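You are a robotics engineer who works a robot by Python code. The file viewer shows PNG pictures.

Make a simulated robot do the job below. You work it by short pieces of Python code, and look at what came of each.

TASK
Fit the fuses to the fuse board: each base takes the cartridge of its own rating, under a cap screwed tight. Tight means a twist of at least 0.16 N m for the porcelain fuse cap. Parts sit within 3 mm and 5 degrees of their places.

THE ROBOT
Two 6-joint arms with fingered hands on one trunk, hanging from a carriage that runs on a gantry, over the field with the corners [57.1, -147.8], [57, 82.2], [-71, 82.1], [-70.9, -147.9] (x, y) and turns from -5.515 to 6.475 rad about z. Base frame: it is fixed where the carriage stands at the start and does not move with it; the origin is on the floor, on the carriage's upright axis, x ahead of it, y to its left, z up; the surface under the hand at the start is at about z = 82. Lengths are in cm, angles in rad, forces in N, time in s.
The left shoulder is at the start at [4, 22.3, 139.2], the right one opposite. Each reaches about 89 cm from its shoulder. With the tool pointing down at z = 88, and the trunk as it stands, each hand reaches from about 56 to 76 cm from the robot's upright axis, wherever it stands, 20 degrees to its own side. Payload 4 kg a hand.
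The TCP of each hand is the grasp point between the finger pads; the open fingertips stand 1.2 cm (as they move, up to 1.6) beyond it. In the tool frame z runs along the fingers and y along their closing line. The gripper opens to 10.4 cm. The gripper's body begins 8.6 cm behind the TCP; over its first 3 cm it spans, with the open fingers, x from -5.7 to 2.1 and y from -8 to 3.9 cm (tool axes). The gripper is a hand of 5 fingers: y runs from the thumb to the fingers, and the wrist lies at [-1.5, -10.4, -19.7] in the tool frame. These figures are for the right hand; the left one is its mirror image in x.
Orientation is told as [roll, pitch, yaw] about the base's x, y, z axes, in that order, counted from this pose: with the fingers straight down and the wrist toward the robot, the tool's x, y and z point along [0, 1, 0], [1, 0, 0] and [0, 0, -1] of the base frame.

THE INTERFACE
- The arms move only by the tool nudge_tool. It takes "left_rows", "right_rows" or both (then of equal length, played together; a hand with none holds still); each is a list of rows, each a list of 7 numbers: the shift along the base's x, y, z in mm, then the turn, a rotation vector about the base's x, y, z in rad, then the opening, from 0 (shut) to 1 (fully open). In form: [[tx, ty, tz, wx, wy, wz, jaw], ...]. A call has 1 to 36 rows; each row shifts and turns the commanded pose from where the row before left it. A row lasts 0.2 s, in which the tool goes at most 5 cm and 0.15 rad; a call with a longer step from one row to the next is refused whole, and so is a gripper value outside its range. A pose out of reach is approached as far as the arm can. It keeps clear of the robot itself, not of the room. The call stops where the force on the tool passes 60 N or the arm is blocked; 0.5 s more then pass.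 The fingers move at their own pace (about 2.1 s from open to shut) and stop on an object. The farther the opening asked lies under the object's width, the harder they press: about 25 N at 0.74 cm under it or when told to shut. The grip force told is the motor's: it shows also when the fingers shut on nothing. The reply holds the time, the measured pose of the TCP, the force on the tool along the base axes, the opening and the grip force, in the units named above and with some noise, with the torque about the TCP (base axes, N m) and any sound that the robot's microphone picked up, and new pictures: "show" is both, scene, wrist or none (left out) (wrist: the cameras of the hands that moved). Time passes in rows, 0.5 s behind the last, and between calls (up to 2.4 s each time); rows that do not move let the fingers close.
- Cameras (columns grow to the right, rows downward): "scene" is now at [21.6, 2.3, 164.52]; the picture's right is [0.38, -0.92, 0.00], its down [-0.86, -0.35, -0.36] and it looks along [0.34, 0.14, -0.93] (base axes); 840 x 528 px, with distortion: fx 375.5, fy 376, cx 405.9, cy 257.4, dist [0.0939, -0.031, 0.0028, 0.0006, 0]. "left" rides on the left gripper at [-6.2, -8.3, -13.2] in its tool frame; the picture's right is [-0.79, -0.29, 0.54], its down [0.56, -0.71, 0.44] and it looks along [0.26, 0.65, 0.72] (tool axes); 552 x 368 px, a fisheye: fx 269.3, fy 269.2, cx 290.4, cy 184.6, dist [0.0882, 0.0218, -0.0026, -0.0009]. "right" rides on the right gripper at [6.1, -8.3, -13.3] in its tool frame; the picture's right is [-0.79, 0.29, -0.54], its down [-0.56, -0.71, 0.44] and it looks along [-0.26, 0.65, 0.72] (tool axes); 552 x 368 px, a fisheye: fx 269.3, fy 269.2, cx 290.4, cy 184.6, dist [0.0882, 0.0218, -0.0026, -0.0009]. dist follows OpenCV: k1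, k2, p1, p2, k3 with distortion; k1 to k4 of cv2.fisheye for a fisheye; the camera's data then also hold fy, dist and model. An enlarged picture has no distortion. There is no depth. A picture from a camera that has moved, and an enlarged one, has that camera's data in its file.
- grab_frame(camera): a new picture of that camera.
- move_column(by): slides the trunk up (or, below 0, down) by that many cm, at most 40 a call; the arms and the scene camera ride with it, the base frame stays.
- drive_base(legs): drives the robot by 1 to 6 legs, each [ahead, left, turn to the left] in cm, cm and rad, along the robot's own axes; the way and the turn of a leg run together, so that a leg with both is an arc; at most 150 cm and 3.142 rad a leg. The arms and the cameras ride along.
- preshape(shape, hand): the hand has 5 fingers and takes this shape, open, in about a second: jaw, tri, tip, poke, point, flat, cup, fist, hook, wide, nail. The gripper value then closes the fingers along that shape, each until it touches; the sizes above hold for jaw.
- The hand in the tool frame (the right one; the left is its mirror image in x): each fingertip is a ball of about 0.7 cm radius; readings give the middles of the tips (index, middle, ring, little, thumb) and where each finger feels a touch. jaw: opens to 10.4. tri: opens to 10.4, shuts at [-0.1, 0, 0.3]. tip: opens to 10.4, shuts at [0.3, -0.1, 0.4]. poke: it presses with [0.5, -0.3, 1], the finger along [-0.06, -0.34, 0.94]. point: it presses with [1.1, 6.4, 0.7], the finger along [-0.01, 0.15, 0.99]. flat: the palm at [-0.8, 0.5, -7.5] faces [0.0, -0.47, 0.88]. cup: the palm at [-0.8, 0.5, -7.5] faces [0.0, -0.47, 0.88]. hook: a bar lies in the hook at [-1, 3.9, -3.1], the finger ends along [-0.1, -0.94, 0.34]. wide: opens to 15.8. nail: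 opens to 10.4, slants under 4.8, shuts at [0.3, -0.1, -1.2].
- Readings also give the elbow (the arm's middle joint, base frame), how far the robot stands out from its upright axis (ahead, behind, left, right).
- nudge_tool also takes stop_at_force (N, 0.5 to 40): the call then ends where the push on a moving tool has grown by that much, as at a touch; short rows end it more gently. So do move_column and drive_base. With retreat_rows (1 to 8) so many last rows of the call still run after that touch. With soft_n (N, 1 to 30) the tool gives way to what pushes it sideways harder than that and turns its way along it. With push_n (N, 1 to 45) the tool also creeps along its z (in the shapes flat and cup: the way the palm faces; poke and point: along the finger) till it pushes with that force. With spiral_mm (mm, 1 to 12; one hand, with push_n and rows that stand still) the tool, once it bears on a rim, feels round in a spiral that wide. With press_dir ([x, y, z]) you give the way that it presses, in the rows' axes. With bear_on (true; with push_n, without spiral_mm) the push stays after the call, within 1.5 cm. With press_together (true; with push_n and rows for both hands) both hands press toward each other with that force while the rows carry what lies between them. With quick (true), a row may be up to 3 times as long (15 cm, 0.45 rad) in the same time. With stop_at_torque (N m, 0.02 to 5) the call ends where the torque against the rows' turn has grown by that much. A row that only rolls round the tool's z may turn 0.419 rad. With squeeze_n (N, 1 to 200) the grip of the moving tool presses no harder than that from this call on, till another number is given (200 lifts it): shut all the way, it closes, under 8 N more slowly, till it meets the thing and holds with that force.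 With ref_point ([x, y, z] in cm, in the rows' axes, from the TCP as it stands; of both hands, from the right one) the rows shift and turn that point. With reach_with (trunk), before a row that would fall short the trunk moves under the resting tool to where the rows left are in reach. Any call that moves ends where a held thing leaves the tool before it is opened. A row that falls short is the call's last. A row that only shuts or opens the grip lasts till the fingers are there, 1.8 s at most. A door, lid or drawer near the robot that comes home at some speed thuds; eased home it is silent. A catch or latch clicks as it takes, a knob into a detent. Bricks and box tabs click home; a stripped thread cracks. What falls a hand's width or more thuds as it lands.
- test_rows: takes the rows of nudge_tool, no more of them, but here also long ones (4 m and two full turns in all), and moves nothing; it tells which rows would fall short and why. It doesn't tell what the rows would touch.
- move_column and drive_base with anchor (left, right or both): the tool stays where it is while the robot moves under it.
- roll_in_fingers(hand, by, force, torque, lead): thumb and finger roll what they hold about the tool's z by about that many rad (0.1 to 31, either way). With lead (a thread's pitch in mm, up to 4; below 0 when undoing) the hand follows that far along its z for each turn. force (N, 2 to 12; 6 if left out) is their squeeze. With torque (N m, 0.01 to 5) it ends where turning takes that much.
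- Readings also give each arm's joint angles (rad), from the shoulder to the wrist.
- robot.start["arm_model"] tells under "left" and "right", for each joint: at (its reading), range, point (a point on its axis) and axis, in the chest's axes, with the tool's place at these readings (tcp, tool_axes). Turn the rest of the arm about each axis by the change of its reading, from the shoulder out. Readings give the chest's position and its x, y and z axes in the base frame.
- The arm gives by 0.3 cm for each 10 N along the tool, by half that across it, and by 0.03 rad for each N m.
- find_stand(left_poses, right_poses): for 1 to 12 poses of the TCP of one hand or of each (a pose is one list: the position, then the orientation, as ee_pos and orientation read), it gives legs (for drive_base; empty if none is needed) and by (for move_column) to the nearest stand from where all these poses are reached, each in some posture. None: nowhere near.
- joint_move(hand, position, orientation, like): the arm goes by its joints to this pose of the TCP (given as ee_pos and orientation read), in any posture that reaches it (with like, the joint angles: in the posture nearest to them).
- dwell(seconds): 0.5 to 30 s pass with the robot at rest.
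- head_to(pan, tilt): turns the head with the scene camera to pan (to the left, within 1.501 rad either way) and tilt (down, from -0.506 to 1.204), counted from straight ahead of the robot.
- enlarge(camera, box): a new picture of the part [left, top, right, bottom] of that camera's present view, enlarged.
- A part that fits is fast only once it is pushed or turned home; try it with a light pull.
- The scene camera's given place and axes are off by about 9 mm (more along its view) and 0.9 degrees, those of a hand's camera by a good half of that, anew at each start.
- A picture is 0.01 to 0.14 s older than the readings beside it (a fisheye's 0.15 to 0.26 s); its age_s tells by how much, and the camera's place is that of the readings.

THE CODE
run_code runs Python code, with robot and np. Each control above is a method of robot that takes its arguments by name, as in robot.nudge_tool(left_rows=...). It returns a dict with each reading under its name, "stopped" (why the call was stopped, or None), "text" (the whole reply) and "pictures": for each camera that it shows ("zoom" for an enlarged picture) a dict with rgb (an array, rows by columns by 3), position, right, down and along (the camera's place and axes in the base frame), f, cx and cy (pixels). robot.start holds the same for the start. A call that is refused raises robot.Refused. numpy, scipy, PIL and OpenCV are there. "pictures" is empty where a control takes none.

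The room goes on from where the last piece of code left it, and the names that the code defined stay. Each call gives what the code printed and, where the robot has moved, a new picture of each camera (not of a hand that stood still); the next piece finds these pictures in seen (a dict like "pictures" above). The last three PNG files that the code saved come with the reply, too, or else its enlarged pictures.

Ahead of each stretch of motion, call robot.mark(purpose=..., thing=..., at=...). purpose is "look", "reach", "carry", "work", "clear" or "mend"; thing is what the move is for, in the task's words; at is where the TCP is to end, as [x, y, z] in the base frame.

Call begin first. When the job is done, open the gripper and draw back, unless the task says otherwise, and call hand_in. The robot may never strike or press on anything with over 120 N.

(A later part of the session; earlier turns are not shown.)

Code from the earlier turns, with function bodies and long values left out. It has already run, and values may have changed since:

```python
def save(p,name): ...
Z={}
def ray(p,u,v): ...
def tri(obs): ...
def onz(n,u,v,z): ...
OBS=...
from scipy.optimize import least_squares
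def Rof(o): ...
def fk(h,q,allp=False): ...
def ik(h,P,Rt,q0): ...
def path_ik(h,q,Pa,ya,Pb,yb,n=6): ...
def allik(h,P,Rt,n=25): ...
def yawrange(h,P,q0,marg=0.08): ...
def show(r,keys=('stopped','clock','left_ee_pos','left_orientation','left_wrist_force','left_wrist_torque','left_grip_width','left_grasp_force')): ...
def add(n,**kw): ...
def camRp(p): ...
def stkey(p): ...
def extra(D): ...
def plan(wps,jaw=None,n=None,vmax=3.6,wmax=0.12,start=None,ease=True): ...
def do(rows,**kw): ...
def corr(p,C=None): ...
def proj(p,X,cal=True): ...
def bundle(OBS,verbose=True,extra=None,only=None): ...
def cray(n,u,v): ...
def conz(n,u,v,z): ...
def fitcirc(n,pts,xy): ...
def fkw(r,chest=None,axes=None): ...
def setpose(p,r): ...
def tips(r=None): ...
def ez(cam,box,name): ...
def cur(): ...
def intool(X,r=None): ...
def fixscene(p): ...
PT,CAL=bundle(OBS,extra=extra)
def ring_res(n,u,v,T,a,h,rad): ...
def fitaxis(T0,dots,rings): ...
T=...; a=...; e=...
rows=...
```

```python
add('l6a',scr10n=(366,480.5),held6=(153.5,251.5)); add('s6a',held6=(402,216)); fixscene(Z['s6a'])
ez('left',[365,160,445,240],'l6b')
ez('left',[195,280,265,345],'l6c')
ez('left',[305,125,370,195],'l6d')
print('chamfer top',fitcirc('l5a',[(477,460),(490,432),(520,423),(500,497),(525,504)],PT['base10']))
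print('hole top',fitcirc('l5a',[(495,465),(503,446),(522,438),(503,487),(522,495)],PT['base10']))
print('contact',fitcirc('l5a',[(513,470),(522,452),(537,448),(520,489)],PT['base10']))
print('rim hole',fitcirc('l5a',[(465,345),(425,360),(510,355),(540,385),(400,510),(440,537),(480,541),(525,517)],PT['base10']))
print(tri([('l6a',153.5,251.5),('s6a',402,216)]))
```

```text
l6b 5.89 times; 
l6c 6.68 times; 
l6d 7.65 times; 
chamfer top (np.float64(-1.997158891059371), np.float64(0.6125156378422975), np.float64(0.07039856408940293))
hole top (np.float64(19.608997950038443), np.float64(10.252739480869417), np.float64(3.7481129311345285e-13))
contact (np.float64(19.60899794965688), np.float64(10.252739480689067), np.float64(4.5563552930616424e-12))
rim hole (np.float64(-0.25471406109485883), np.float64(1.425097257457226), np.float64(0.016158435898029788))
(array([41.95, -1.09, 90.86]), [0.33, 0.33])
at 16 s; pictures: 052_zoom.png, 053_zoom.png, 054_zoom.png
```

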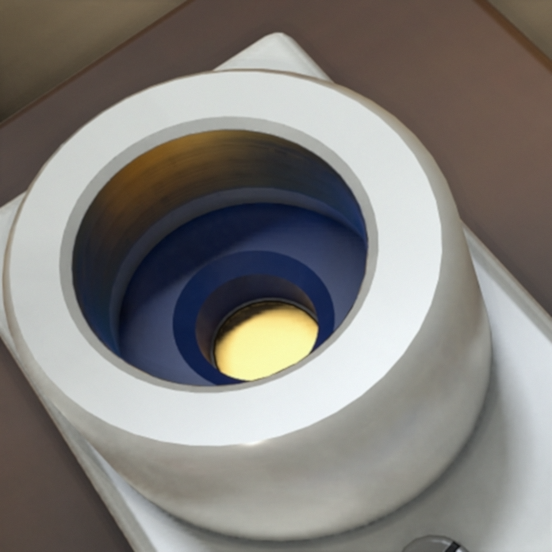

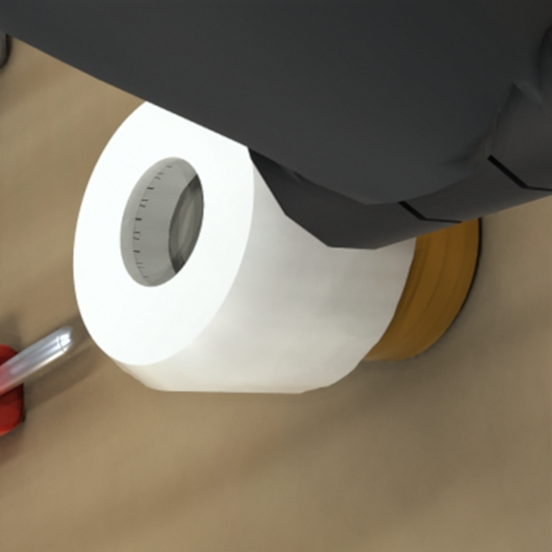

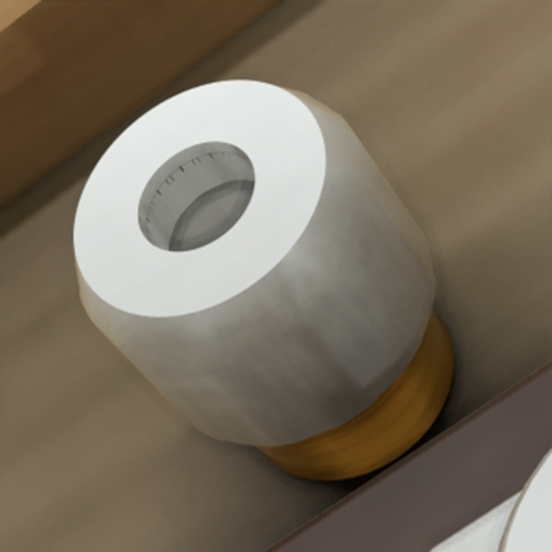

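```python
add('l6b',base20=(220,254.5)); add('l6c',capA=(162,222)); add('l6d',capB=(196.5,196.5))
PT,CAL=bundle(OBS,extra=extra,only=('blue','capA','capB','base10','base20','held6'))
p,o=cur()
tgt=PT['blue']+[0.15,-0.25,0]
rows=plan([[p[0],p[1],91.5,0],[p[0]-1.5,p[1]-3.5,93.2,0],[tgt[0]+0.6,tgt[1]+1.8,92.4,0],[tgt[0],tgt[1],90,0]],jaw=0.38,vmax=3.0)
print(len(rows),robot.test_rows(left_rows=rows)['text'])
```

```text
cost 41.6 n 94
C [-0.2876 -0.6188 -0.5395 -0.0055  0.0069 -0.0052] [0.0682 0.0805 0.2792 0.0029 0.0026 0.002 ] 
od [-0.0453 -0.1291  0.0009]
capB [50.74 -5.41 86.48] [0.16 0.11 0.22] 
blue [ 37.17 -14.32  87.12] [0.16 0.11 0.23] 
base20 [42.9  -7.71 87.59] [0.16 0.11 0.23] 
capA [43.55  9.71 86.49] [0.17 0.14 0.23] 
base10 [42.9  -0.11 87.59] [0.17 0.12 0.23] 
held6 [42.96 -0.2  90.01] [0.28 0.23 0.45] 
10 every row is in reach
left fingertips at the last pose, as now bent (base frame): [[38.3, -15.1, 89.6], [38.6, -13.5, 89.6], [36.9, -11.8, 96.5], [36.6, -10.2, 97.0], [35.5, -14.5, 89.7]]
at 16 s; pictures: scene
```

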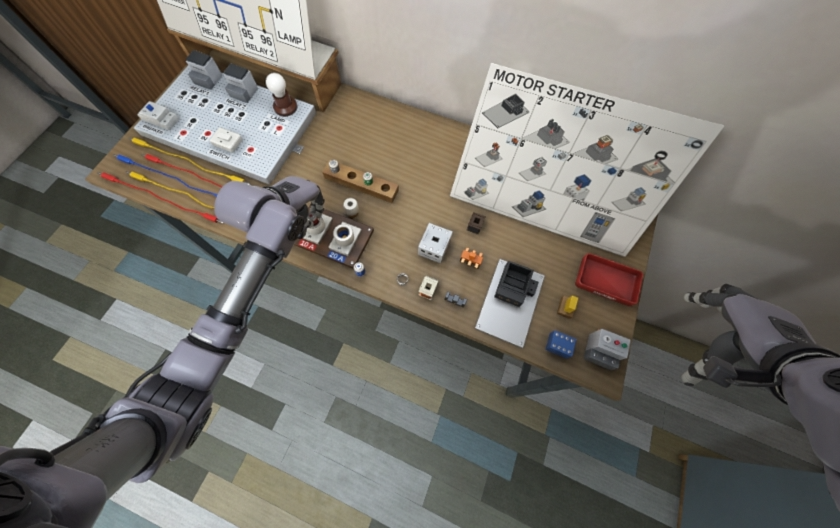

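```python
robot.mark(purpose='clear',thing='10 A cartridge',at=[float(p[0]),float(p[1]),89.0])
r=do([[0,0,0,0,0,0,0.38]])
robot.mark(purpose='reach',thing='20 A cartridge',at=[float(tgt[0]),float(tgt[1]),86.3])
p,o=cur()
if r['left_grip_width']>3.2:
    rows=plan([[p[0],p[1],91.5,0],[p[0]-1.5,p[1]-3.5,93.2,0],[tgt[0]+0.6,tgt[1]+1.8,92.4,0],[tgt[0],tgt[1],90,0]],jaw=0.38,vmax=2.8)
    r=do(rows); print(cur())
    ez('left',[255,190,355,290],'l7a'); ez('scene',[296,200,332,236],'s7a'); fixscene(Z['s7a'])
    print(proj(Z['l7a'],PT['blue']),intool(PT['blue']))
```

```text
clock: 17.6
left_ee_pos: [43.39, -0.48, 89.01]
left_orientation: [-0.001, 0.0, -0.008]
left_wrist_force: [0.7, 0.1, 0.3]
left_mean force: [-0.09, -0.09, 0.2]
left_wrist_torque: [0.02, -0.01, 0.01]
left_grip_width: 3.92
left_grasp_force: 0.1
left_fingertips: [[-0.77, 2.73, 0.41], [0.99, 2.69, 0.44], [2.59, -0.58, -5.65], [4.22, -0.95, -6.2], [0.03, -2.79, 0.27]]
left_joint angles: [0.063, 0.305, 0.0, 1.672, 0.3, -1.084, 0.016]
left joints allow a turn about the tool's z of: [2.269, -2.967]
chest position: [-6.97, -38.07, 139.12]
clock: 20.1
left_ee_pos: [37.19, -14.59, 90.05]
left_orientation: [0.001, 0.0, 0.001]
left_wrist_force: [0.7, -0.5, 0.0]
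left_wrist_torque: [0.0, -0.02, -0.03]
left_grip_width: 3.91
left_grasp_force: 0.0
left_fingertips: [[-0.77, 2.73, 0.41], [0.99, 2.69, 0.44], [2.59, -0.58, -5.65], [4.22, -0.95, -6.2], [0.03, -2.79, 0.27]]
left_joint angles: [-0.099, -0.145, 0.0, 1.932, -0.11, -1.183, -0.063]
left joints allow a turn about the tool's z of: [1.92, 0.0]
chest position: [-6.97, -38.06, 139.12]
(array([ 37.27, -14.49,  89.99]), array([ 0., -0.,  0.]))
l7a 5.23 times; 
s7a 14.67 times;
[[302.93 364.27]] [ 0.17 -0.11  2.87]
at 20 s; pictures: scene, left, 059_zoom.png, 060_zoom.png
```

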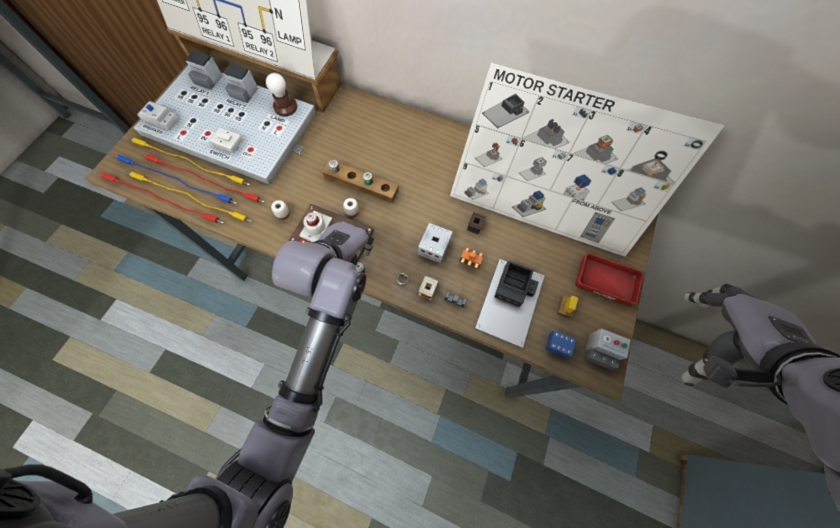

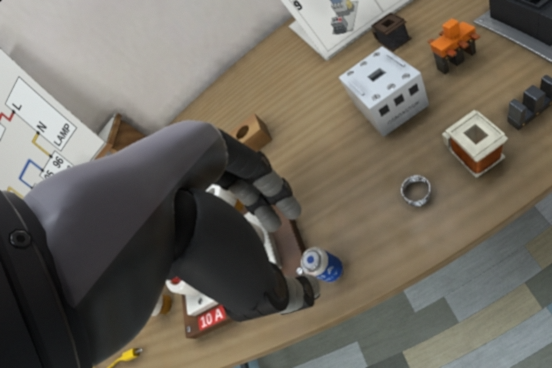

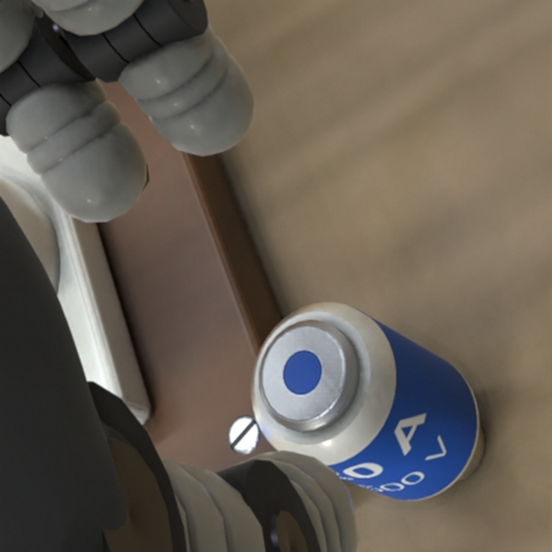

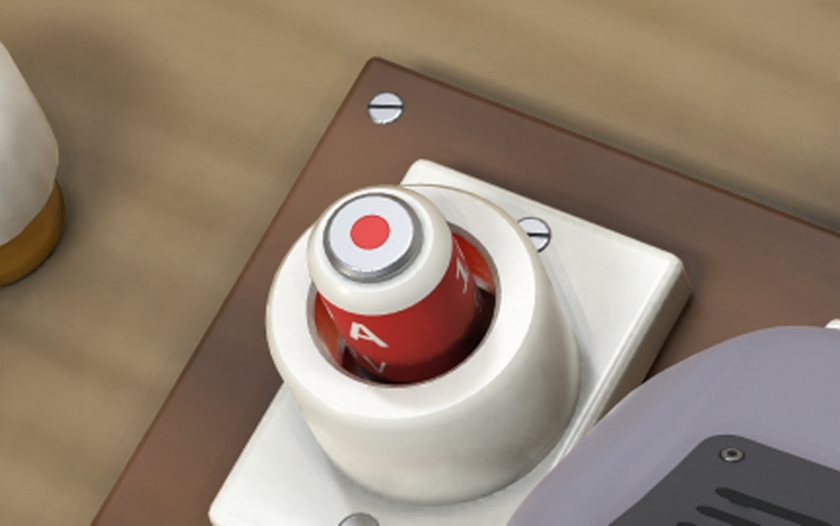

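```python
add('l7a',blue=(302.5,372.5),scrNR=(244,436))
X=conz('l7a',302.5,372.5,87.1); print(X, 'red top',conz('s7a',370,231.5,89.85),PT['base10'])
rows=plan([[X[0]+0.15,X[1]-0.25,86.35,0]],jaw=0.38,vmax=1.3)
r=do(rows); print(cur(),intool(X))
r=do([[0,0,0,0,0,0,0.0]]*4,squeeze_n=7.5)
ez('left',[245,185,345,285],'l8a')
print(proj(Z['l8a'],X),intool(X))
```

```text
[ 37.08 -14.26  87.1 ] red top [42.87 -0.08 89.85] [42.9  -0.11 87.59]
clock: 21.3
left_ee_pos: [37.23, -14.59, 86.43]
left_orientation: [0.001, 0.0, 0.001]
left_wrist_force: [0.2, 0.8, -0.1]
left_wrist_torque: [0.02, 0.02, 0.02]
left_grip_width: 3.91
left_grasp_force: 0.1
left_fingertips: [[-0.77, 2.73, 0.41], [0.99, 2.69, 0.44], [2.59, -0.58, -5.65], [4.22, -0.95, -6.2], [0.03, -2.79, 0.27]]
left_joint angles: [-0.112, -0.129, 0.0, 1.827, -0.101, -1.068, -0.047]
left joints allow a turn about the tool's z of: [2.094, -0.175]
chest position: [-6.97, -38.07, 139.12]
(array([ 37.26, -14.5 ,  86.37]), array([0., 0., 0.])) [ 0.24 -0.17 -0.73]
clock: 23.4
left_ee_pos: [37.23, -14.6, 86.46]
left_orientation: [-0.001, 0.0, 0.003]
left_wrist_force: [-0.1, -0.5, -0.3]
left_mean force: [-0.01, -0.16, 0.08]
left_wrist_torque: [0.01, 0.0, 0.03]
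left_grip_width: 1.49
left_grasp_force: 7.2
left_fingertips: [[-0.7, 1.29, 0.33], [1.03, 1.5, 0.41], [2.62, -0.65, -6.15], [4.21, -0.95, -6.71], [0.03, -1.56, 0.36]]
left_touch: [[-0.43, 0.79, 0.43], [0.77, 0.94, 0.32], -, -, [0.15, -1.08, 0.27]]
left_joint angles: [-0.113, -0.131, 0.0, 1.827, -0.101, -1.066, -0.045]
left joints allow a turn about the tool's z of: [2.094, -0.175]
chest position: [-6.97, -38.07, 139.12]
l8a 5.27 times; 
[[198.72 332.57]] [ 0.34 -0.16 -0.75]
at 23 s; pictures: scene, left, 064_zoom.png
```

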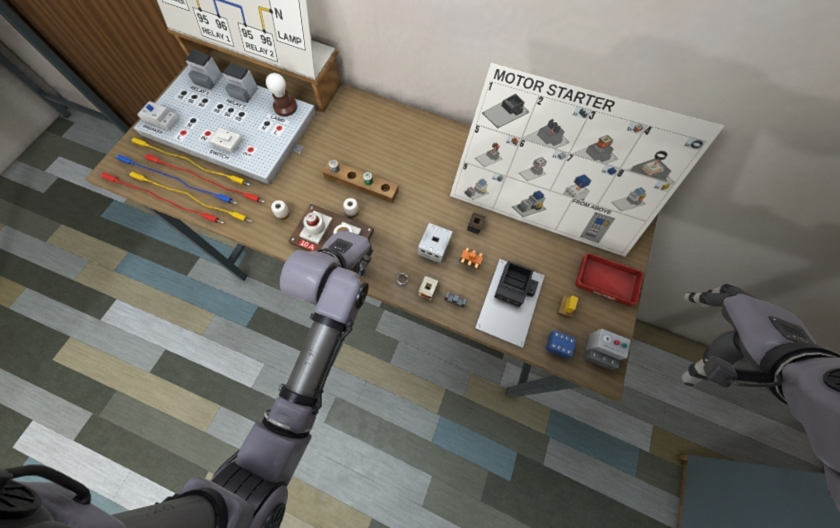

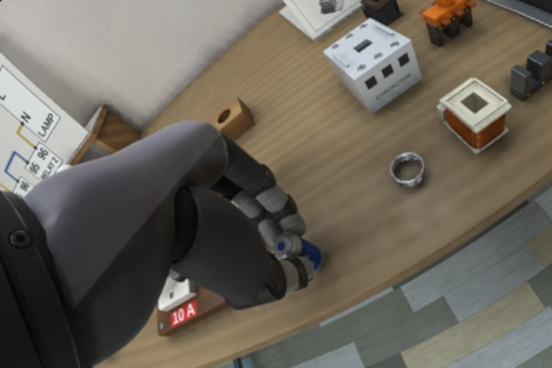

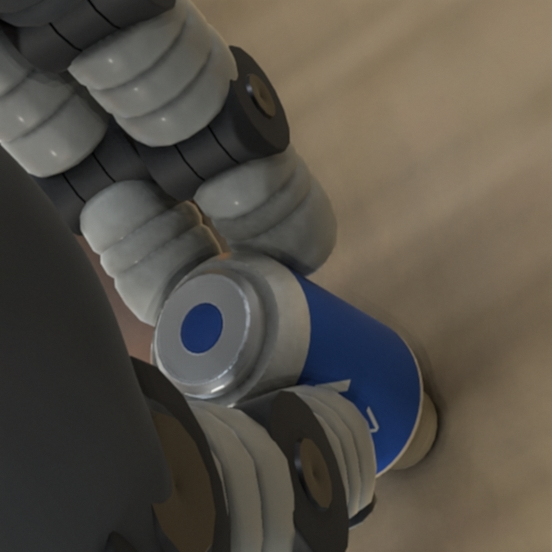

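```python
robot.mark(purpose='carry',thing='20 A cartridge',at=[43.05,-8.0,89.1])
p,o=cur()
rows=plan([[p[0],p[1],89.5,0],[p[0]+1.3,p[1]+1.5,93.2,0],[42.2,-9.0,93.8,0],[43.05,-8.0,92.9,0]],jaw=0.0,vmax=2.4)
r=do(rows); print(cur())
ez('left',[255,205,375,325],'l9a')
ez('scene',[320,205,365,255],'s9a'); fixscene(Z['s9a'])
```

```text
clock: 25.7
left_ee_pos: [43.04, -7.73, 93.02]
left_orientation: [-0.001, 0.0, 0.001]
left_wrist_force: [0.3, 0.0, 0.2]
left_wrist_torque: [0.0, 0.0, -0.03]
left_grip_width: 1.49
left_grasp_force: 7.9
left_fingertips: [[-0.7, 1.29, 0.33], [1.03, 1.5, 0.41], [2.71, -0.47, -6.63], [4.24, -0.65, -7.07], [0.03, -1.56, 0.36]]
left_touch: [[-0.38, 0.88, 0.34], [0.8, 1.04, 0.32], -, -, [0.11, -1.03, 0.33]]
left_joint angles: [0.075, 0.098, 0.0, 1.834, 0.093, -1.265, 0.019]
left joints allow a turn about the tool's z of: [1.92, -2.094]
chest position: [-6.97, -38.07, 139.12]
(array([43.01, -7.81, 92.87]), array([-0.,  0.,  0.]))
l9a 4.13 times; 
s9a 10.55 times;
at 26 s; pictures: scene, left, 067_zoom.png, 068_zoom.png
```

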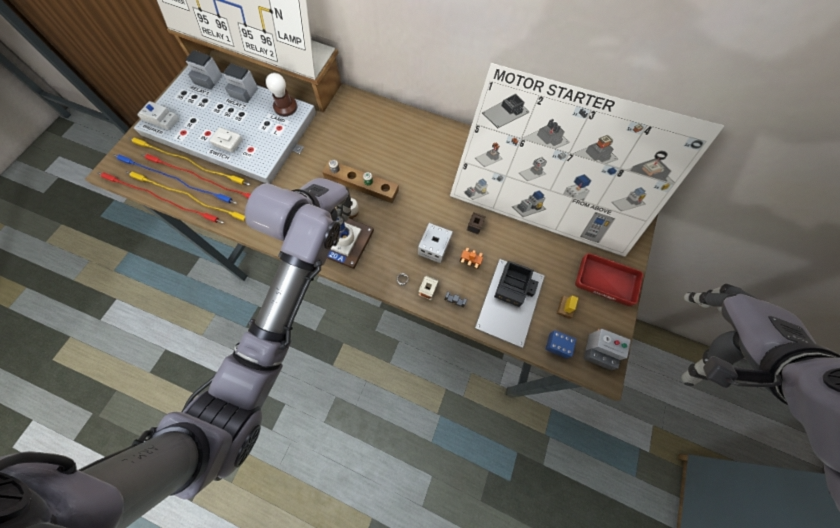

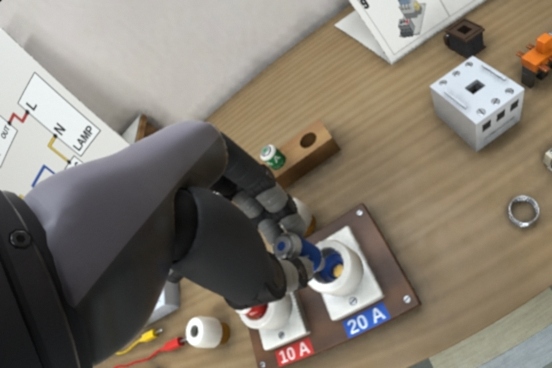

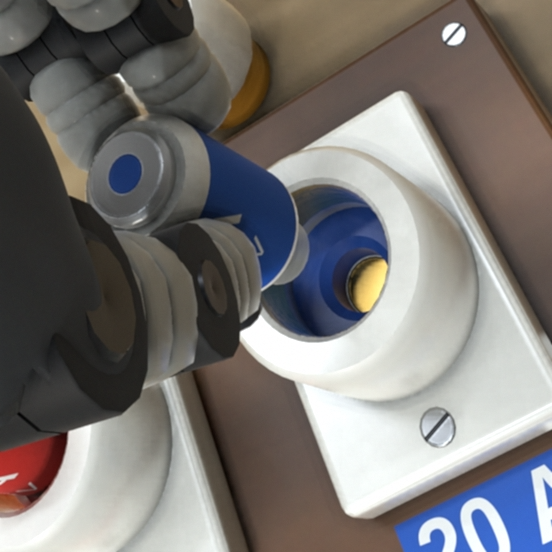

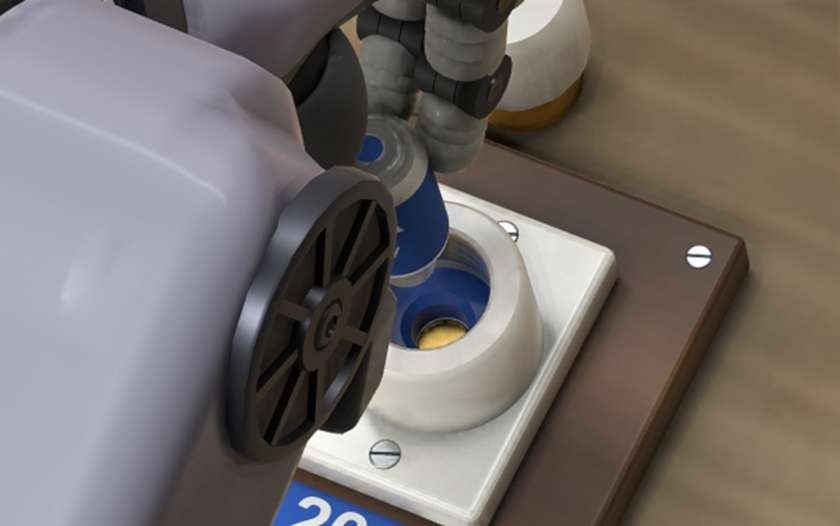

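```python
def fitxy(n,pts,z,rad=None):
    Q=np.array([conz(n,u,v,z)[:2] for u,v in pts])
    s=least_squares(lambda x:np.linalg.norm(Q-x[:2],axis=1)-(x[2] if rad is None else rad),np.r_[Q.mean(0),1.3]); return s.x,np.abs(s.fun).max()
print('screws',conz('l9a',437.5,427.5,PT['scr20n'][2])-PT['scr20n'],conz('l9a',454.5,34,PT['scrFR'][2])-PT['scrFR'])
print('bore',fitxy('l9a',[(325,185),(300,189),(360,197),(383,230),(388,262),(378,300),(350,328),(315,338),(285,330),(266,312)],87.5),PT['base20'])
T,a,e=fitaxis(np.array([42.9,-7.6,93.6]),[('l9a',125,173.5),('s9a',369,149)],[('l9a',-3.36,1.1,[(280,182),(294,205),(297,230),(290,258),(272,281)]),('s9a',-3.36,1.1,[(447,222),(443,245),(425,266),(400,275)])])
print(T,a*100,e,'foot',T-5*a,'in tool',intool(T),intool(T-5*a))
print(conz('l9a',125,173.5,92.87+0.75))
```

```text
screws [-0.14 -0.03  0.  ] [-0.21 -0.03  0.  ]
bore (array([42.8 , -7.72,  1.4 ]), np.float64(0.014297542243780326)) [42.9  -7.71 87.59]
[43.04 -7.38 93.38] [ 4.4   0.93 99.9 ] 0.07476609529485745 foot [42.82 -7.43 88.39] in tool [ 0.43  0.02 -0.51] [ 0.39 -0.18  4.49]
[42.89 -7.52 93.62]
at 26 s; pictures: none, as the robot has not moved
```

```python
rows=[[-0.2,-1.0,-4,0,0,0,0],[-0.2,-0.8,-5,0,0,0,0]]+[[0,0,-5,0,0,0,0]]*3+[[0,0,-3.5,0,0,0,0],[0,0,-2.5,0,0,0,0]]+[[0,0,-1.5,0,0,0,0]]*8
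r=do(rows,stop_at_force=2.5)
print(cur())
ez('left',[245,185,375,315],'l10a')
ez('left',[150,290,260,368],'l10b')
```

```text
clock: 29.4
left_ee_pos: [43.08, -8.03, 89.09]
left_orientation: [0.001, -0.002, 0.003]
left_wrist_force: [1.1, 0.2, 0.7]
left_wrist_torque: [-0.02, 0.0, 0.02]
left_grip_width: 1.49
left_grasp_force: 8.0
left_fingertips: [[-0.7, 1.29, 0.33], [0.99, 1.46, 0.31], [2.71, -0.47, -6.63], [4.24, -0.65, -7.07], [0.03, -1.56, 0.36]]
left_touch: [[-0.38, 0.84, 0.42], [0.81, 1.06, 0.34], -, -, [0.03, -1.11, 0.31]]
left_joint angles: [0.056, 0.08, 0.0, 1.731, 0.079, -1.14, 0.005]
left joints allow a turn about the tool's z of: [2.269, -2.618]
chest position: [-6.96, -38.06, 139.12]
stopped in row 15 (left hand): the force on the tool changed by as much as was asked; the commanded pose now lies on the row's line, as far along as the tool got
(array([43.06, -8.05, 89.01]), array([-0., -0.,  0.]))
l10a 3.90 times; 
l10b 3.98 times;
at 29 s; pictures: scene, left, 071_zoom.png, 072_zoom.png
```

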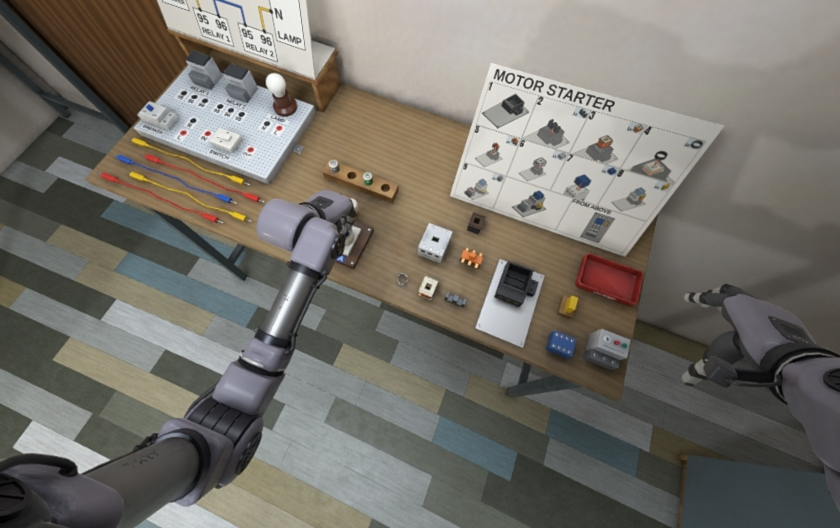

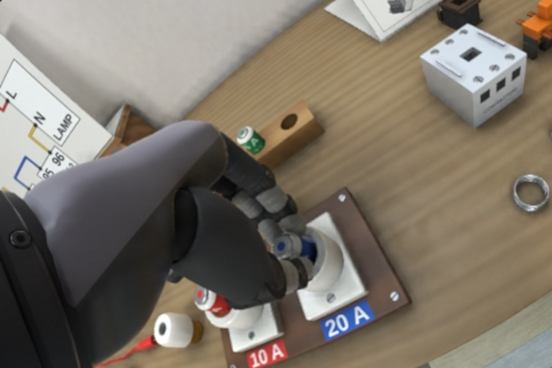

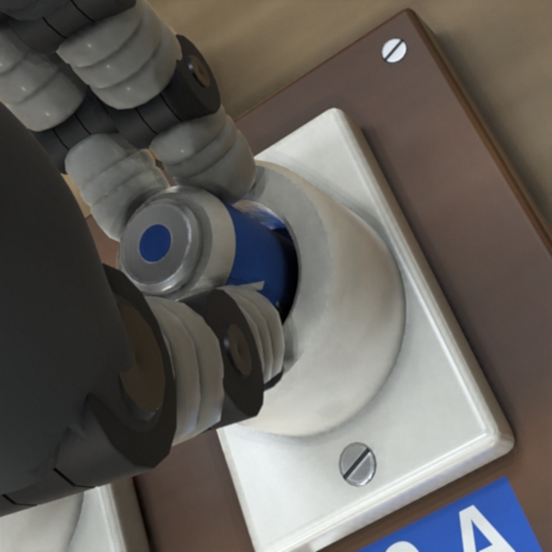

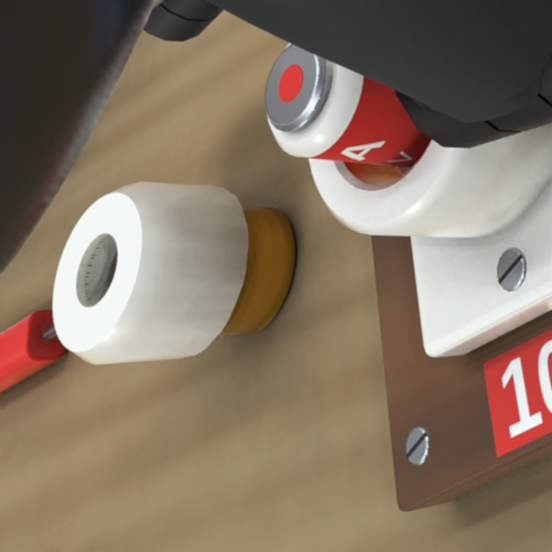

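```python
add('l10a',scr20n=(357,464.5),scrFR=(394,50.5)); add('l10b',capA=(97,270),scr10n=(511.5,269),scrNL=(417.5,445.5),redtop=(291,83)); add('s7a',redtop=(370,231.5))
add('l9a',scr20n=(437.5,427.5),scrFR=(454.5,34))
p,o=cur(); cb=PT['capB']
W=[[p[0],p[1],91.8,0.02],[44.8,-7.4,93,0.45],[50.0,-5.6,92.6,1.45],[cb[0]+0.15,cb[1],89.3,1.8]]
rows=plan(W,jaw=0.53,vmax=2.6,wmax=0.14)
t=robot.test_rows(left_rows=rows)['text']; print(len(rows),t)
if t.startswith('every row'):
    robot.mark(purpose='clear',thing='20 A cartridge',at=[float(p[0]),float(p[1]),89.0])
    r=do([[0,0,0,0,0,0,0.36]])
    robot.mark(purpose='reach',thing='porcelain fuse cap',at=[float(cb[0]),float(cb[1]),85.6])
    r=do(plan(W,jaw=0.53,vmax=2.6,wmax=0.14)); print(cur())
    ez('left',[250,185,375,310],'l11a'); ez('scene',[296,200,366,255],'s11a'); fixscene(Z['s11a'])
    print(proj(Z['l11a'],PT['capB']),intool(PT['capB']))
```

```text
19 every row is in reach
left fingertips at the last pose, as now bent (base frame): [[51.3, -4.1, 89.0], [49.6, -4.2, 89.1], [48.4, -6.5, 96.0], [46.8, -7.1, 96.5], [51.2, -7.0, 89.1]]
clock: 30.9
left_ee_pos: [43.05, -8.04, 89.05]
left_orientation: [-0.001, 0.0, 0.003]
left_wrist_force: [-0.9, -0.4, 0.1]
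left_mean force: [0.08, 0.08, 0.55]
left_wrist_torque: [0.0, -0.03, -0.06]
left_grip_width: 3.81
left_grasp_force: 0.1
left_fingertips: [[-0.79, 2.56, 0.33], [1.01, 2.59, 0.39], [2.58, -0.71, -5.6], [4.19, -0.85, -6.29], [-0.01, -2.67, 0.29]]
left_joint angles: [0.056, 0.08, 0.0, 1.731, 0.08, -1.14, 0.005]
left joints allow a turn about the tool's z of: [2.269, -2.618]
chest position: [-6.97, -38.07, 139.12]
clock: 35.2
left_ee_pos: [50.96, -5.36, 89.34]
left_orientation: [-0.004, -0.003, 1.799]
left_wrist_force: [-0.4, -0.1, 0.0]
left_wrist_torque: [0.04, -0.02, 0.02]
left_grip_width: 5.45
left_grasp_force: 0.0
left_fingertips: [[-0.93, 3.44, 0.44], [1.03, 3.49, 0.47], [2.58, -0.71, -5.6], [4.2, -0.99, -6.28], [0.04, -3.64, 0.3]]
left_joint angles: [0.696, -0.094, 0.0, 0.663, -0.691, -1.574, 1.932]
left joints allow a turn about the tool's z of: [3.316, -0.175]
chest position: [-6.98, -38.07, 139.12]
(array([50.9 , -5.33, 89.25]), array([-0. , -0. ,  1.8]))
l11a 4.07 times; 
s11a 9.59 times; 
[[256.28 300.44]] [ 0.19 -0.05  2.76]
at 35 s; pictures: scene, left, 077_zoom.png, 078_zoom.png
```

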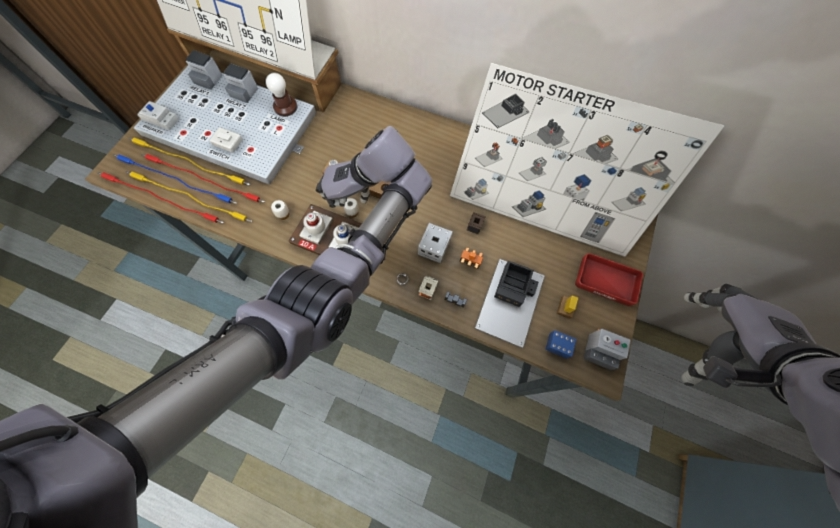

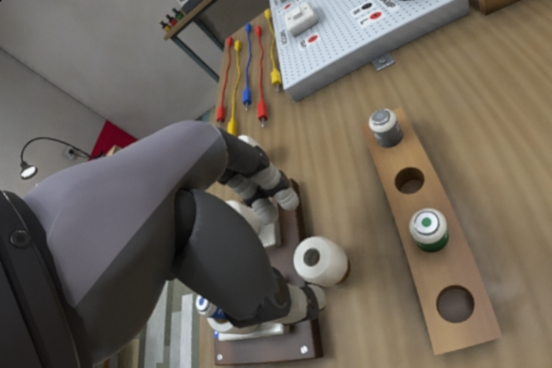

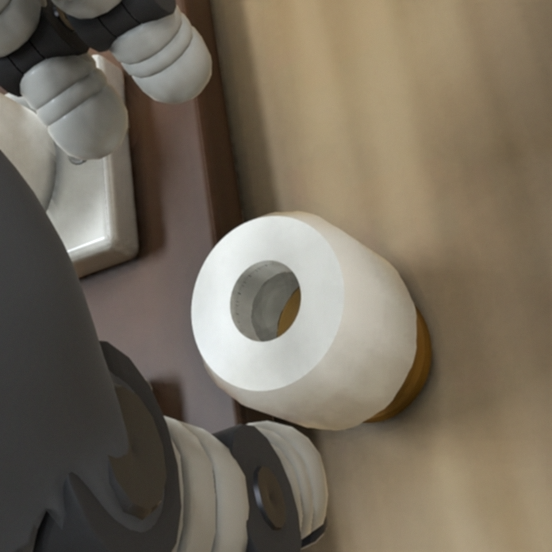

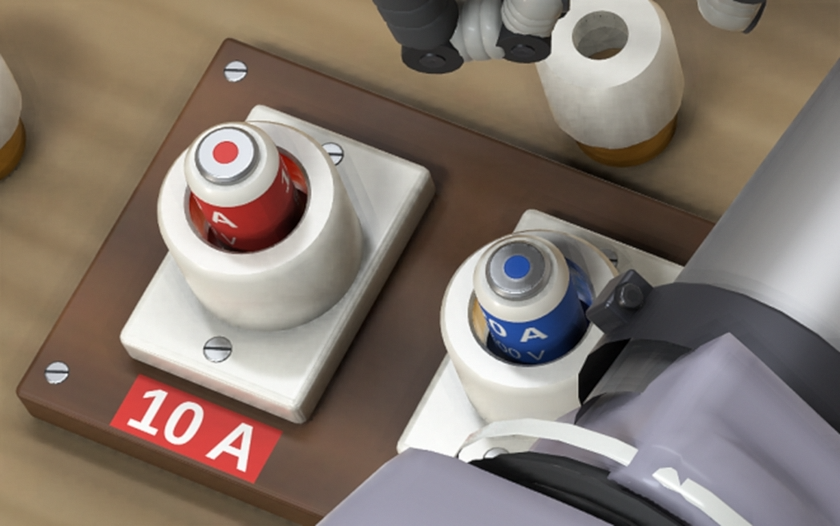

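```python
ez('left',[360,100,470,260],'l11b'); ez('left',[185,285,325,368],'l11c')
print(proj(Z['l11b'],[PT['green'],PT['grey']]),proj(Z['l11c'],[PT['scrFR'],PT['scrNR'],[42.9,-7.7,89.8]]))
W=[[50.9,-5.33,85.55,1.8]]
rows=plan(W,jaw=0.53,vmax=1.5)
rows2=plan([[50.9,-5.33,90,1.8],[49.5,-5.8,94.2,1.8],[44,-7.4,94.8,1.8],[43,-7.7,94.2,1.8],[43,-7.7,91,1.8]],jaw=0,start=(np.array(W[0][:3]),[0,0,1.8]))
print(robot.test_rows(left_rows=rows+rows2)['text'])
```

```text
l11b 3.01 times; 
l11c 3.39 times; 
[[291.26 415.2 ]
 [138.29  82.84]] [[462.36 350.02]
 [140.78 394.76]
 [ 84.44 161.25]]
every row is in reach
left fingertips at the last pose, as now bent (base frame): [[43.1, -4.2, 90.8], [41.2, -4.7, 90.8], [40.6, -9.0, 96.8], [39.1, -9.7, 97.4], [43.8, -11.3, 90.9]]
at 35 s; pictures: scene, 080_zoom.png, 081_zoom.png
```

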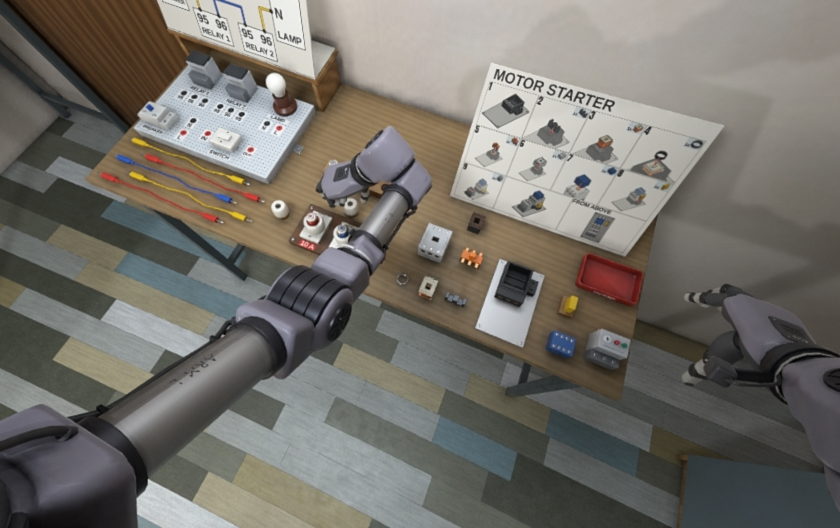

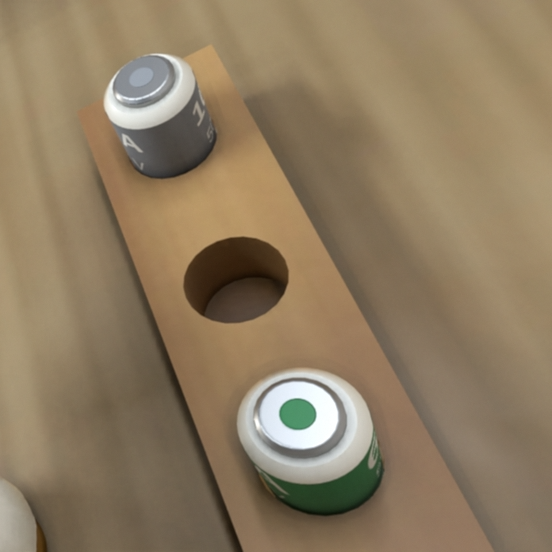

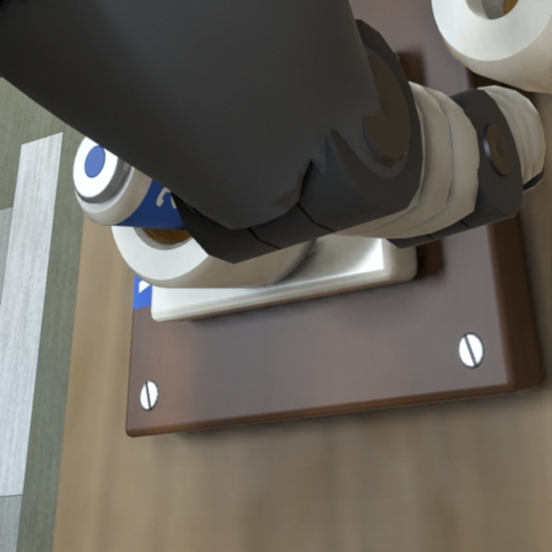

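```python
add('l11a',capB=(265.5,300.5)); add('l11b',green=(297.5,414),grey=(141.5,77)); add('l11c',scrFR=(471.5,350),scrNR=(149.5,395),bluetop=(95,162)); add('s11a',bluetop=(517,267),redtop=(225.5,153),capB=(600.5,35))
PT,CAL=bundle(OBS,extra=extra,only=('capA','capB','base10','base20','redtop','bluetop'))
X=conz('l11a',265.5,300.5,PT['capB'][2]); print(X,intool(X))
p,o=cur(); Rt=Rof(o); tgt=X-Rt@np.array([0.2,-0.05,0]); print(tgt)
robot.mark(purpose='reach',thing='porcelain fuse cap',at=[float(tgt[0]),float(tgt[1]),85.6])
r=do(plan([[tgt[0],tgt[1],85.6,1.8]],jaw=0.53,vmax=1.3)); print(cur(),intool(X))
ez('left',[235,180,355,300],'l12a'); print(proj(Z['l12a'],X))
```

```text
cost 58.4 n 114
C [-0.2734 -0.6072 -0.4318 -0.0039  0.0052 -0.0028] [0.058  0.0578 0.0786 0.0025 0.002  0.0017] 
od [ 0.0154 -0.0662  0.0003]
capB [50.82 -5.35 86.4 ] [0.03 0.03 0.07] 
base20 [42.97 -7.64 87.49] [0.05 0.03 0.09] 
capA [43.67  9.81 86.41] [0.05 0.06 0.08] 
base10 [43.   -0.03 87.49] [0.05 0.05 0.1 ] 
redtop [43.09  0.06 89.62] [0.08 0.11 0.13] 
bluetop [43.03 -7.63 89.68] [0.07 0.04 0.09] 
[50.83 -5.37 86.4 ] [ 0.08 -0.03  2.84]
[51.02 -5.27 86.4 ]
clock: 36.5
left_ee_pos: [51.0, -5.34, 85.75]
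left_orientation: [-0.004, -0.002, 1.796]
left_wrist_force: [0.5, 0.3, -0.2]
left_wrist_torque: [-0.03, -0.02, 0.0]
left_grip_width: 5.45
left_grasp_force: 0.0
left_fingertips: [[-0.93, 3.44, 0.44], [1.03, 3.49, 0.47], [2.58, -0.71, -5.6], [4.2, -0.99, -6.28], [0.04, -3.64, 0.3]]
left_joint angles: [0.763, -0.087, 0.0, 0.419, -0.689, -1.435, 2.042]
left joints allow a turn about the tool's z of: [3.142, 0.0]
chest position: [-6.97, -38.07, 139.12]
(array([51.04, -5.28, 85.67]), array([-0. , -0. ,  1.8])) [ 0.22 -0.04 -0.74]
l12a 4.34 times; 
[[218.84 286.52]]
at 37 s; pictures: scene, left, 085_zoom.png
```

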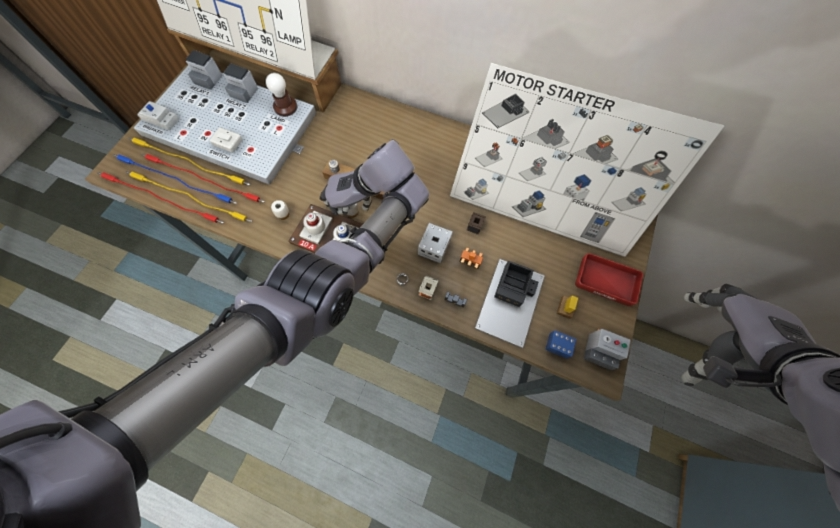

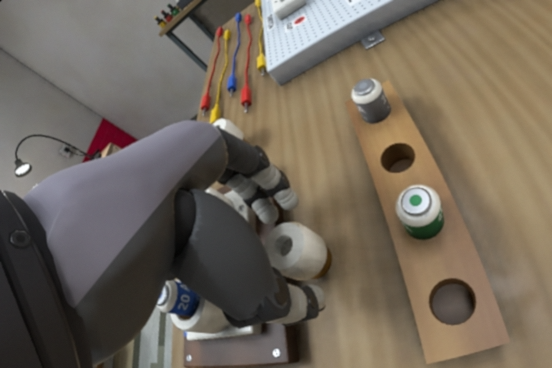

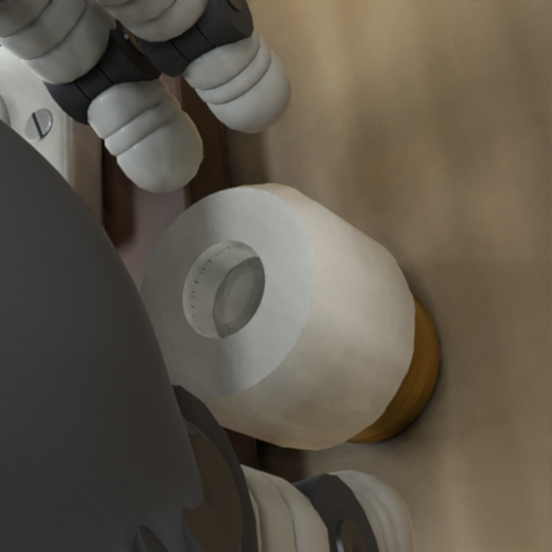

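```python
r=do([[0,0,0,0,0,0,0.0]]*4,squeeze_n=7.5)
ez('left',[235,180,355,300],'l13a'); print(proj(Z['l13a'],X))
print(r['left_touch'])
if r['left_grasp_force']>3 and r['left_grip_width']>2.3:
    p,o=cur(); Rt=Rof(o); tgt=np.array([43.0,-7.64,0])-Rt@np.array([0.2,-0.08,0])
    robot.mark(purpose='carry',thing='porcelain fuse cap',at=[float(tgt[0]),float(tgt[1]),90.8])
    r=do(plan([[p[0],p[1],89.5,1.8],[p[0]-1.6,p[1]-0.5,93.9,1.8],[tgt[0]+1.0,tgt[1]+0.3,94.7,1.8],[tgt[0],tgt[1],94.1,1.8]],jaw=0,vmax=2.4),squeeze_n=14); print(cur())
    ez('left',[240,190,380,330],'l14a'); ez('scene',[320,200,370,255],'s14a'); fixscene(Z['s14a'])
```

```text
clock: 38.9
left_ee_pos: [50.99, -5.35, 85.76]
left_orientation: [-0.004, -0.002, 1.796]
left_wrist_force: [0.0, 0.3, -1.0]
left_mean force: [-0.19, 0.23, -0.04]
left_wrist_torque: [0.03, 0.0, 0.03]
left_grip_width: 2.82
left_grasp_force: 7.8
left_fingertips: [[-0.69, 1.82, 0.43], [0.96, 1.93, 0.37], [2.73, -0.64, -6.34], [4.24, -0.92, -6.8], [0.05, -2.29, 0.34]]
left_touch: [[-0.58, 1.38, 0.41], [0.92, 1.51, 0.32], -, -, [0.02, -1.86, 0.28]]
left_joint angles: [0.761, -0.087, 0.0, 0.421, -0.689, -1.435, 2.042]
left joints allow a turn about the tool's z of: [3.142, 0.0]
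chest position: [-6.97, -38.07, 139.12]
l13a 4.34 times; 
[[219.42 284.68]]
[[-0.58, 1.38, 0.41], [0.92, 1.51, 0.32], None, None, [0.02, -1.86, 0.28]]
clock: 41.2
left_ee_pos: [43.16, -7.34, 94.27]
left_orientation: [-0.002, -0.003, 1.805]
left_wrist_force: [0.3, -0.5, -0.5]
left_wrist_torque: [-0.01, 0.0, -0.03]
left_grip_width: 2.73
left_grasp_force: 13.7
left_fingertips: [[-0.69, 1.82, 0.43], [0.95, 1.98, 0.35], [2.74, -0.44, -6.56], [4.23, -0.75, -6.97], [0.07, -2.24, 0.32]]
left_touch: [[-0.57, 1.5, 0.38], [0.82, 1.51, 0.3], -, -, [0.04, -1.8, 0.23]]
left_joint angles: [0.415, -0.168, 0.0, 1.274, -0.799, -1.831, 1.719]
left joints allow a turn about the tool's z of: [3.665, -0.349]
chest position: [-6.97, -38.06, 139.12]
(array([43.14, -7.51, 94.1 ]), array([-0. , -0. ,  1.8]))
l14a 3.55 times; 
s14a 9.59 times;
at 41 s; pictures: scene, left, 088_zoom.png, 090_zoom.png, 091_zoom.png
```

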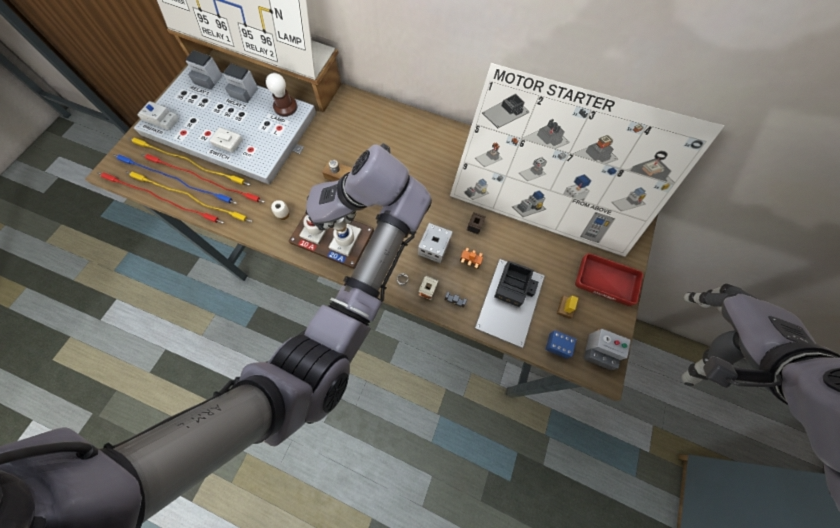

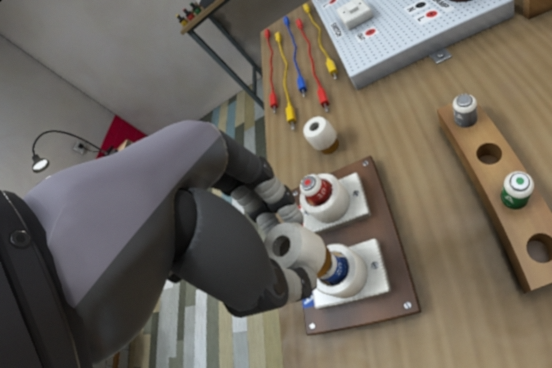

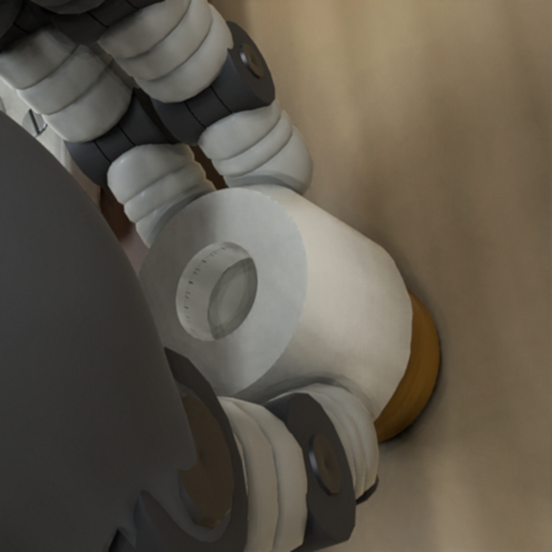

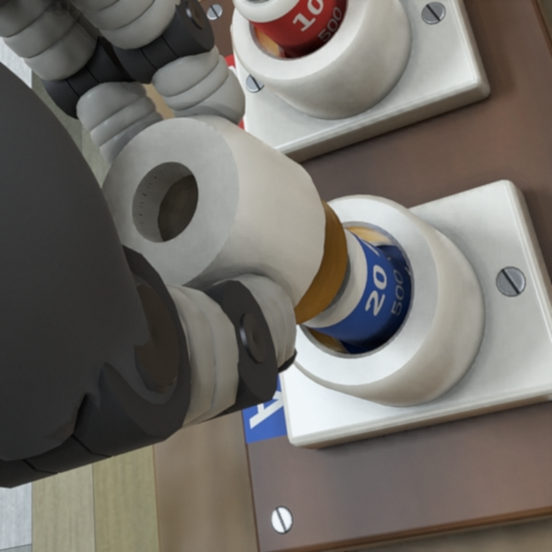

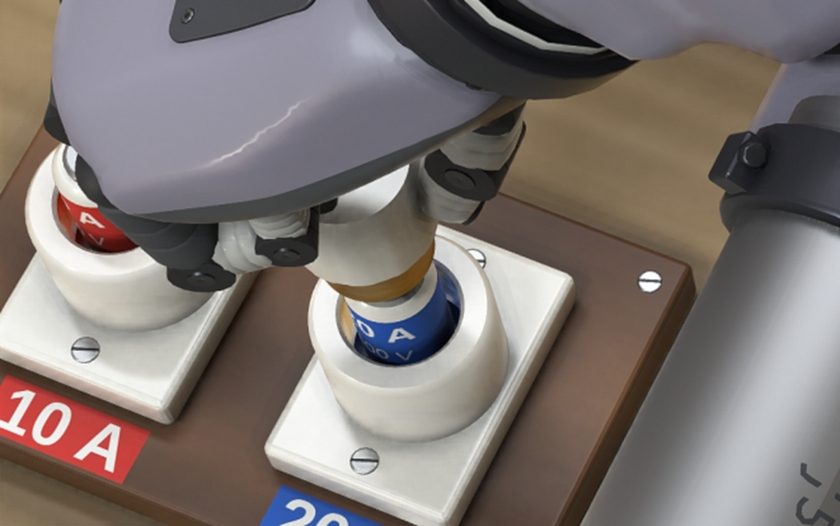

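```python
X12=conz('l12a',223,289,86.4); print(X12)
sl=[(418,301),(433,325),(440,355),(436,385),(420,414),(397,434),(375,443)]
print('sleeve',fitcirc('l12a',sl,X12))
print('sleeve at z82',fitxy('l12a',sl,82.0))
print('screws',conz('l14a',511,282,PT['scr20f'][2])-PT['scr20f'],conz('l14a',281.5,520,PT['scrNR'][2])-PT['scrNR'])
print('bore',fitxy('l14a',[(352,222),(380,228),(403,250),(413,285),(404,325),(380,349),(350,355),(320,345)],87.4),PT['base20'])
h,rad,_=fitcirc('l12a',sl,X12)
T,a,e=fitaxis(np.array([43,-7.6,94.8]),[('l14a',165.5,202)],[('l14a',0,1.48,[(193,118),(222,135),(237,175),(230,225),(205,268),(105,185),(125,145),(160,122)]),('l14a',h,rad,[(331,208),(345,235),(348,262),(340,292),(322,313),(303,323)]),('s14a',h,rad,[(433,260),(422,280),(400,296),(372,302),(347,298)])])
print(T,a*100,e,'sleeve end',T+h*a,'in tool',intool(T),intool(T+h*a))
print(conz('l14a',165.5,202,94.1+0.74))
```

```text
[50.9  -5.42 86.4 ]
sleeve (np.float64(-4.379438920307649), np.float64(1.298068696070679), np.float64(0.02632256610992667))
sleeve at z82 (array([50.86, -5.42,  1.31]), np.float64(0.010746410700813058))
screws [-0.1  -0.04  0.  ] [-0.1  -0.03  0.  ]
bore (array([42.97, -7.59,  1.47]), np.float64(0.017703937132665937)) [42.97 -7.64 87.49]
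[42.88 -7.61 94.84] [-3.13 -0.58 99.95] 0.06389381007895745 sleeve end [43.02 -7.59 90.47] in tool [ 0.28 -0.04 -0.75] [ 0.15 -0.05  3.63]
[42.88 -7.64 94.84]
at 41 s; pictures: none, as the robot has not moved
```

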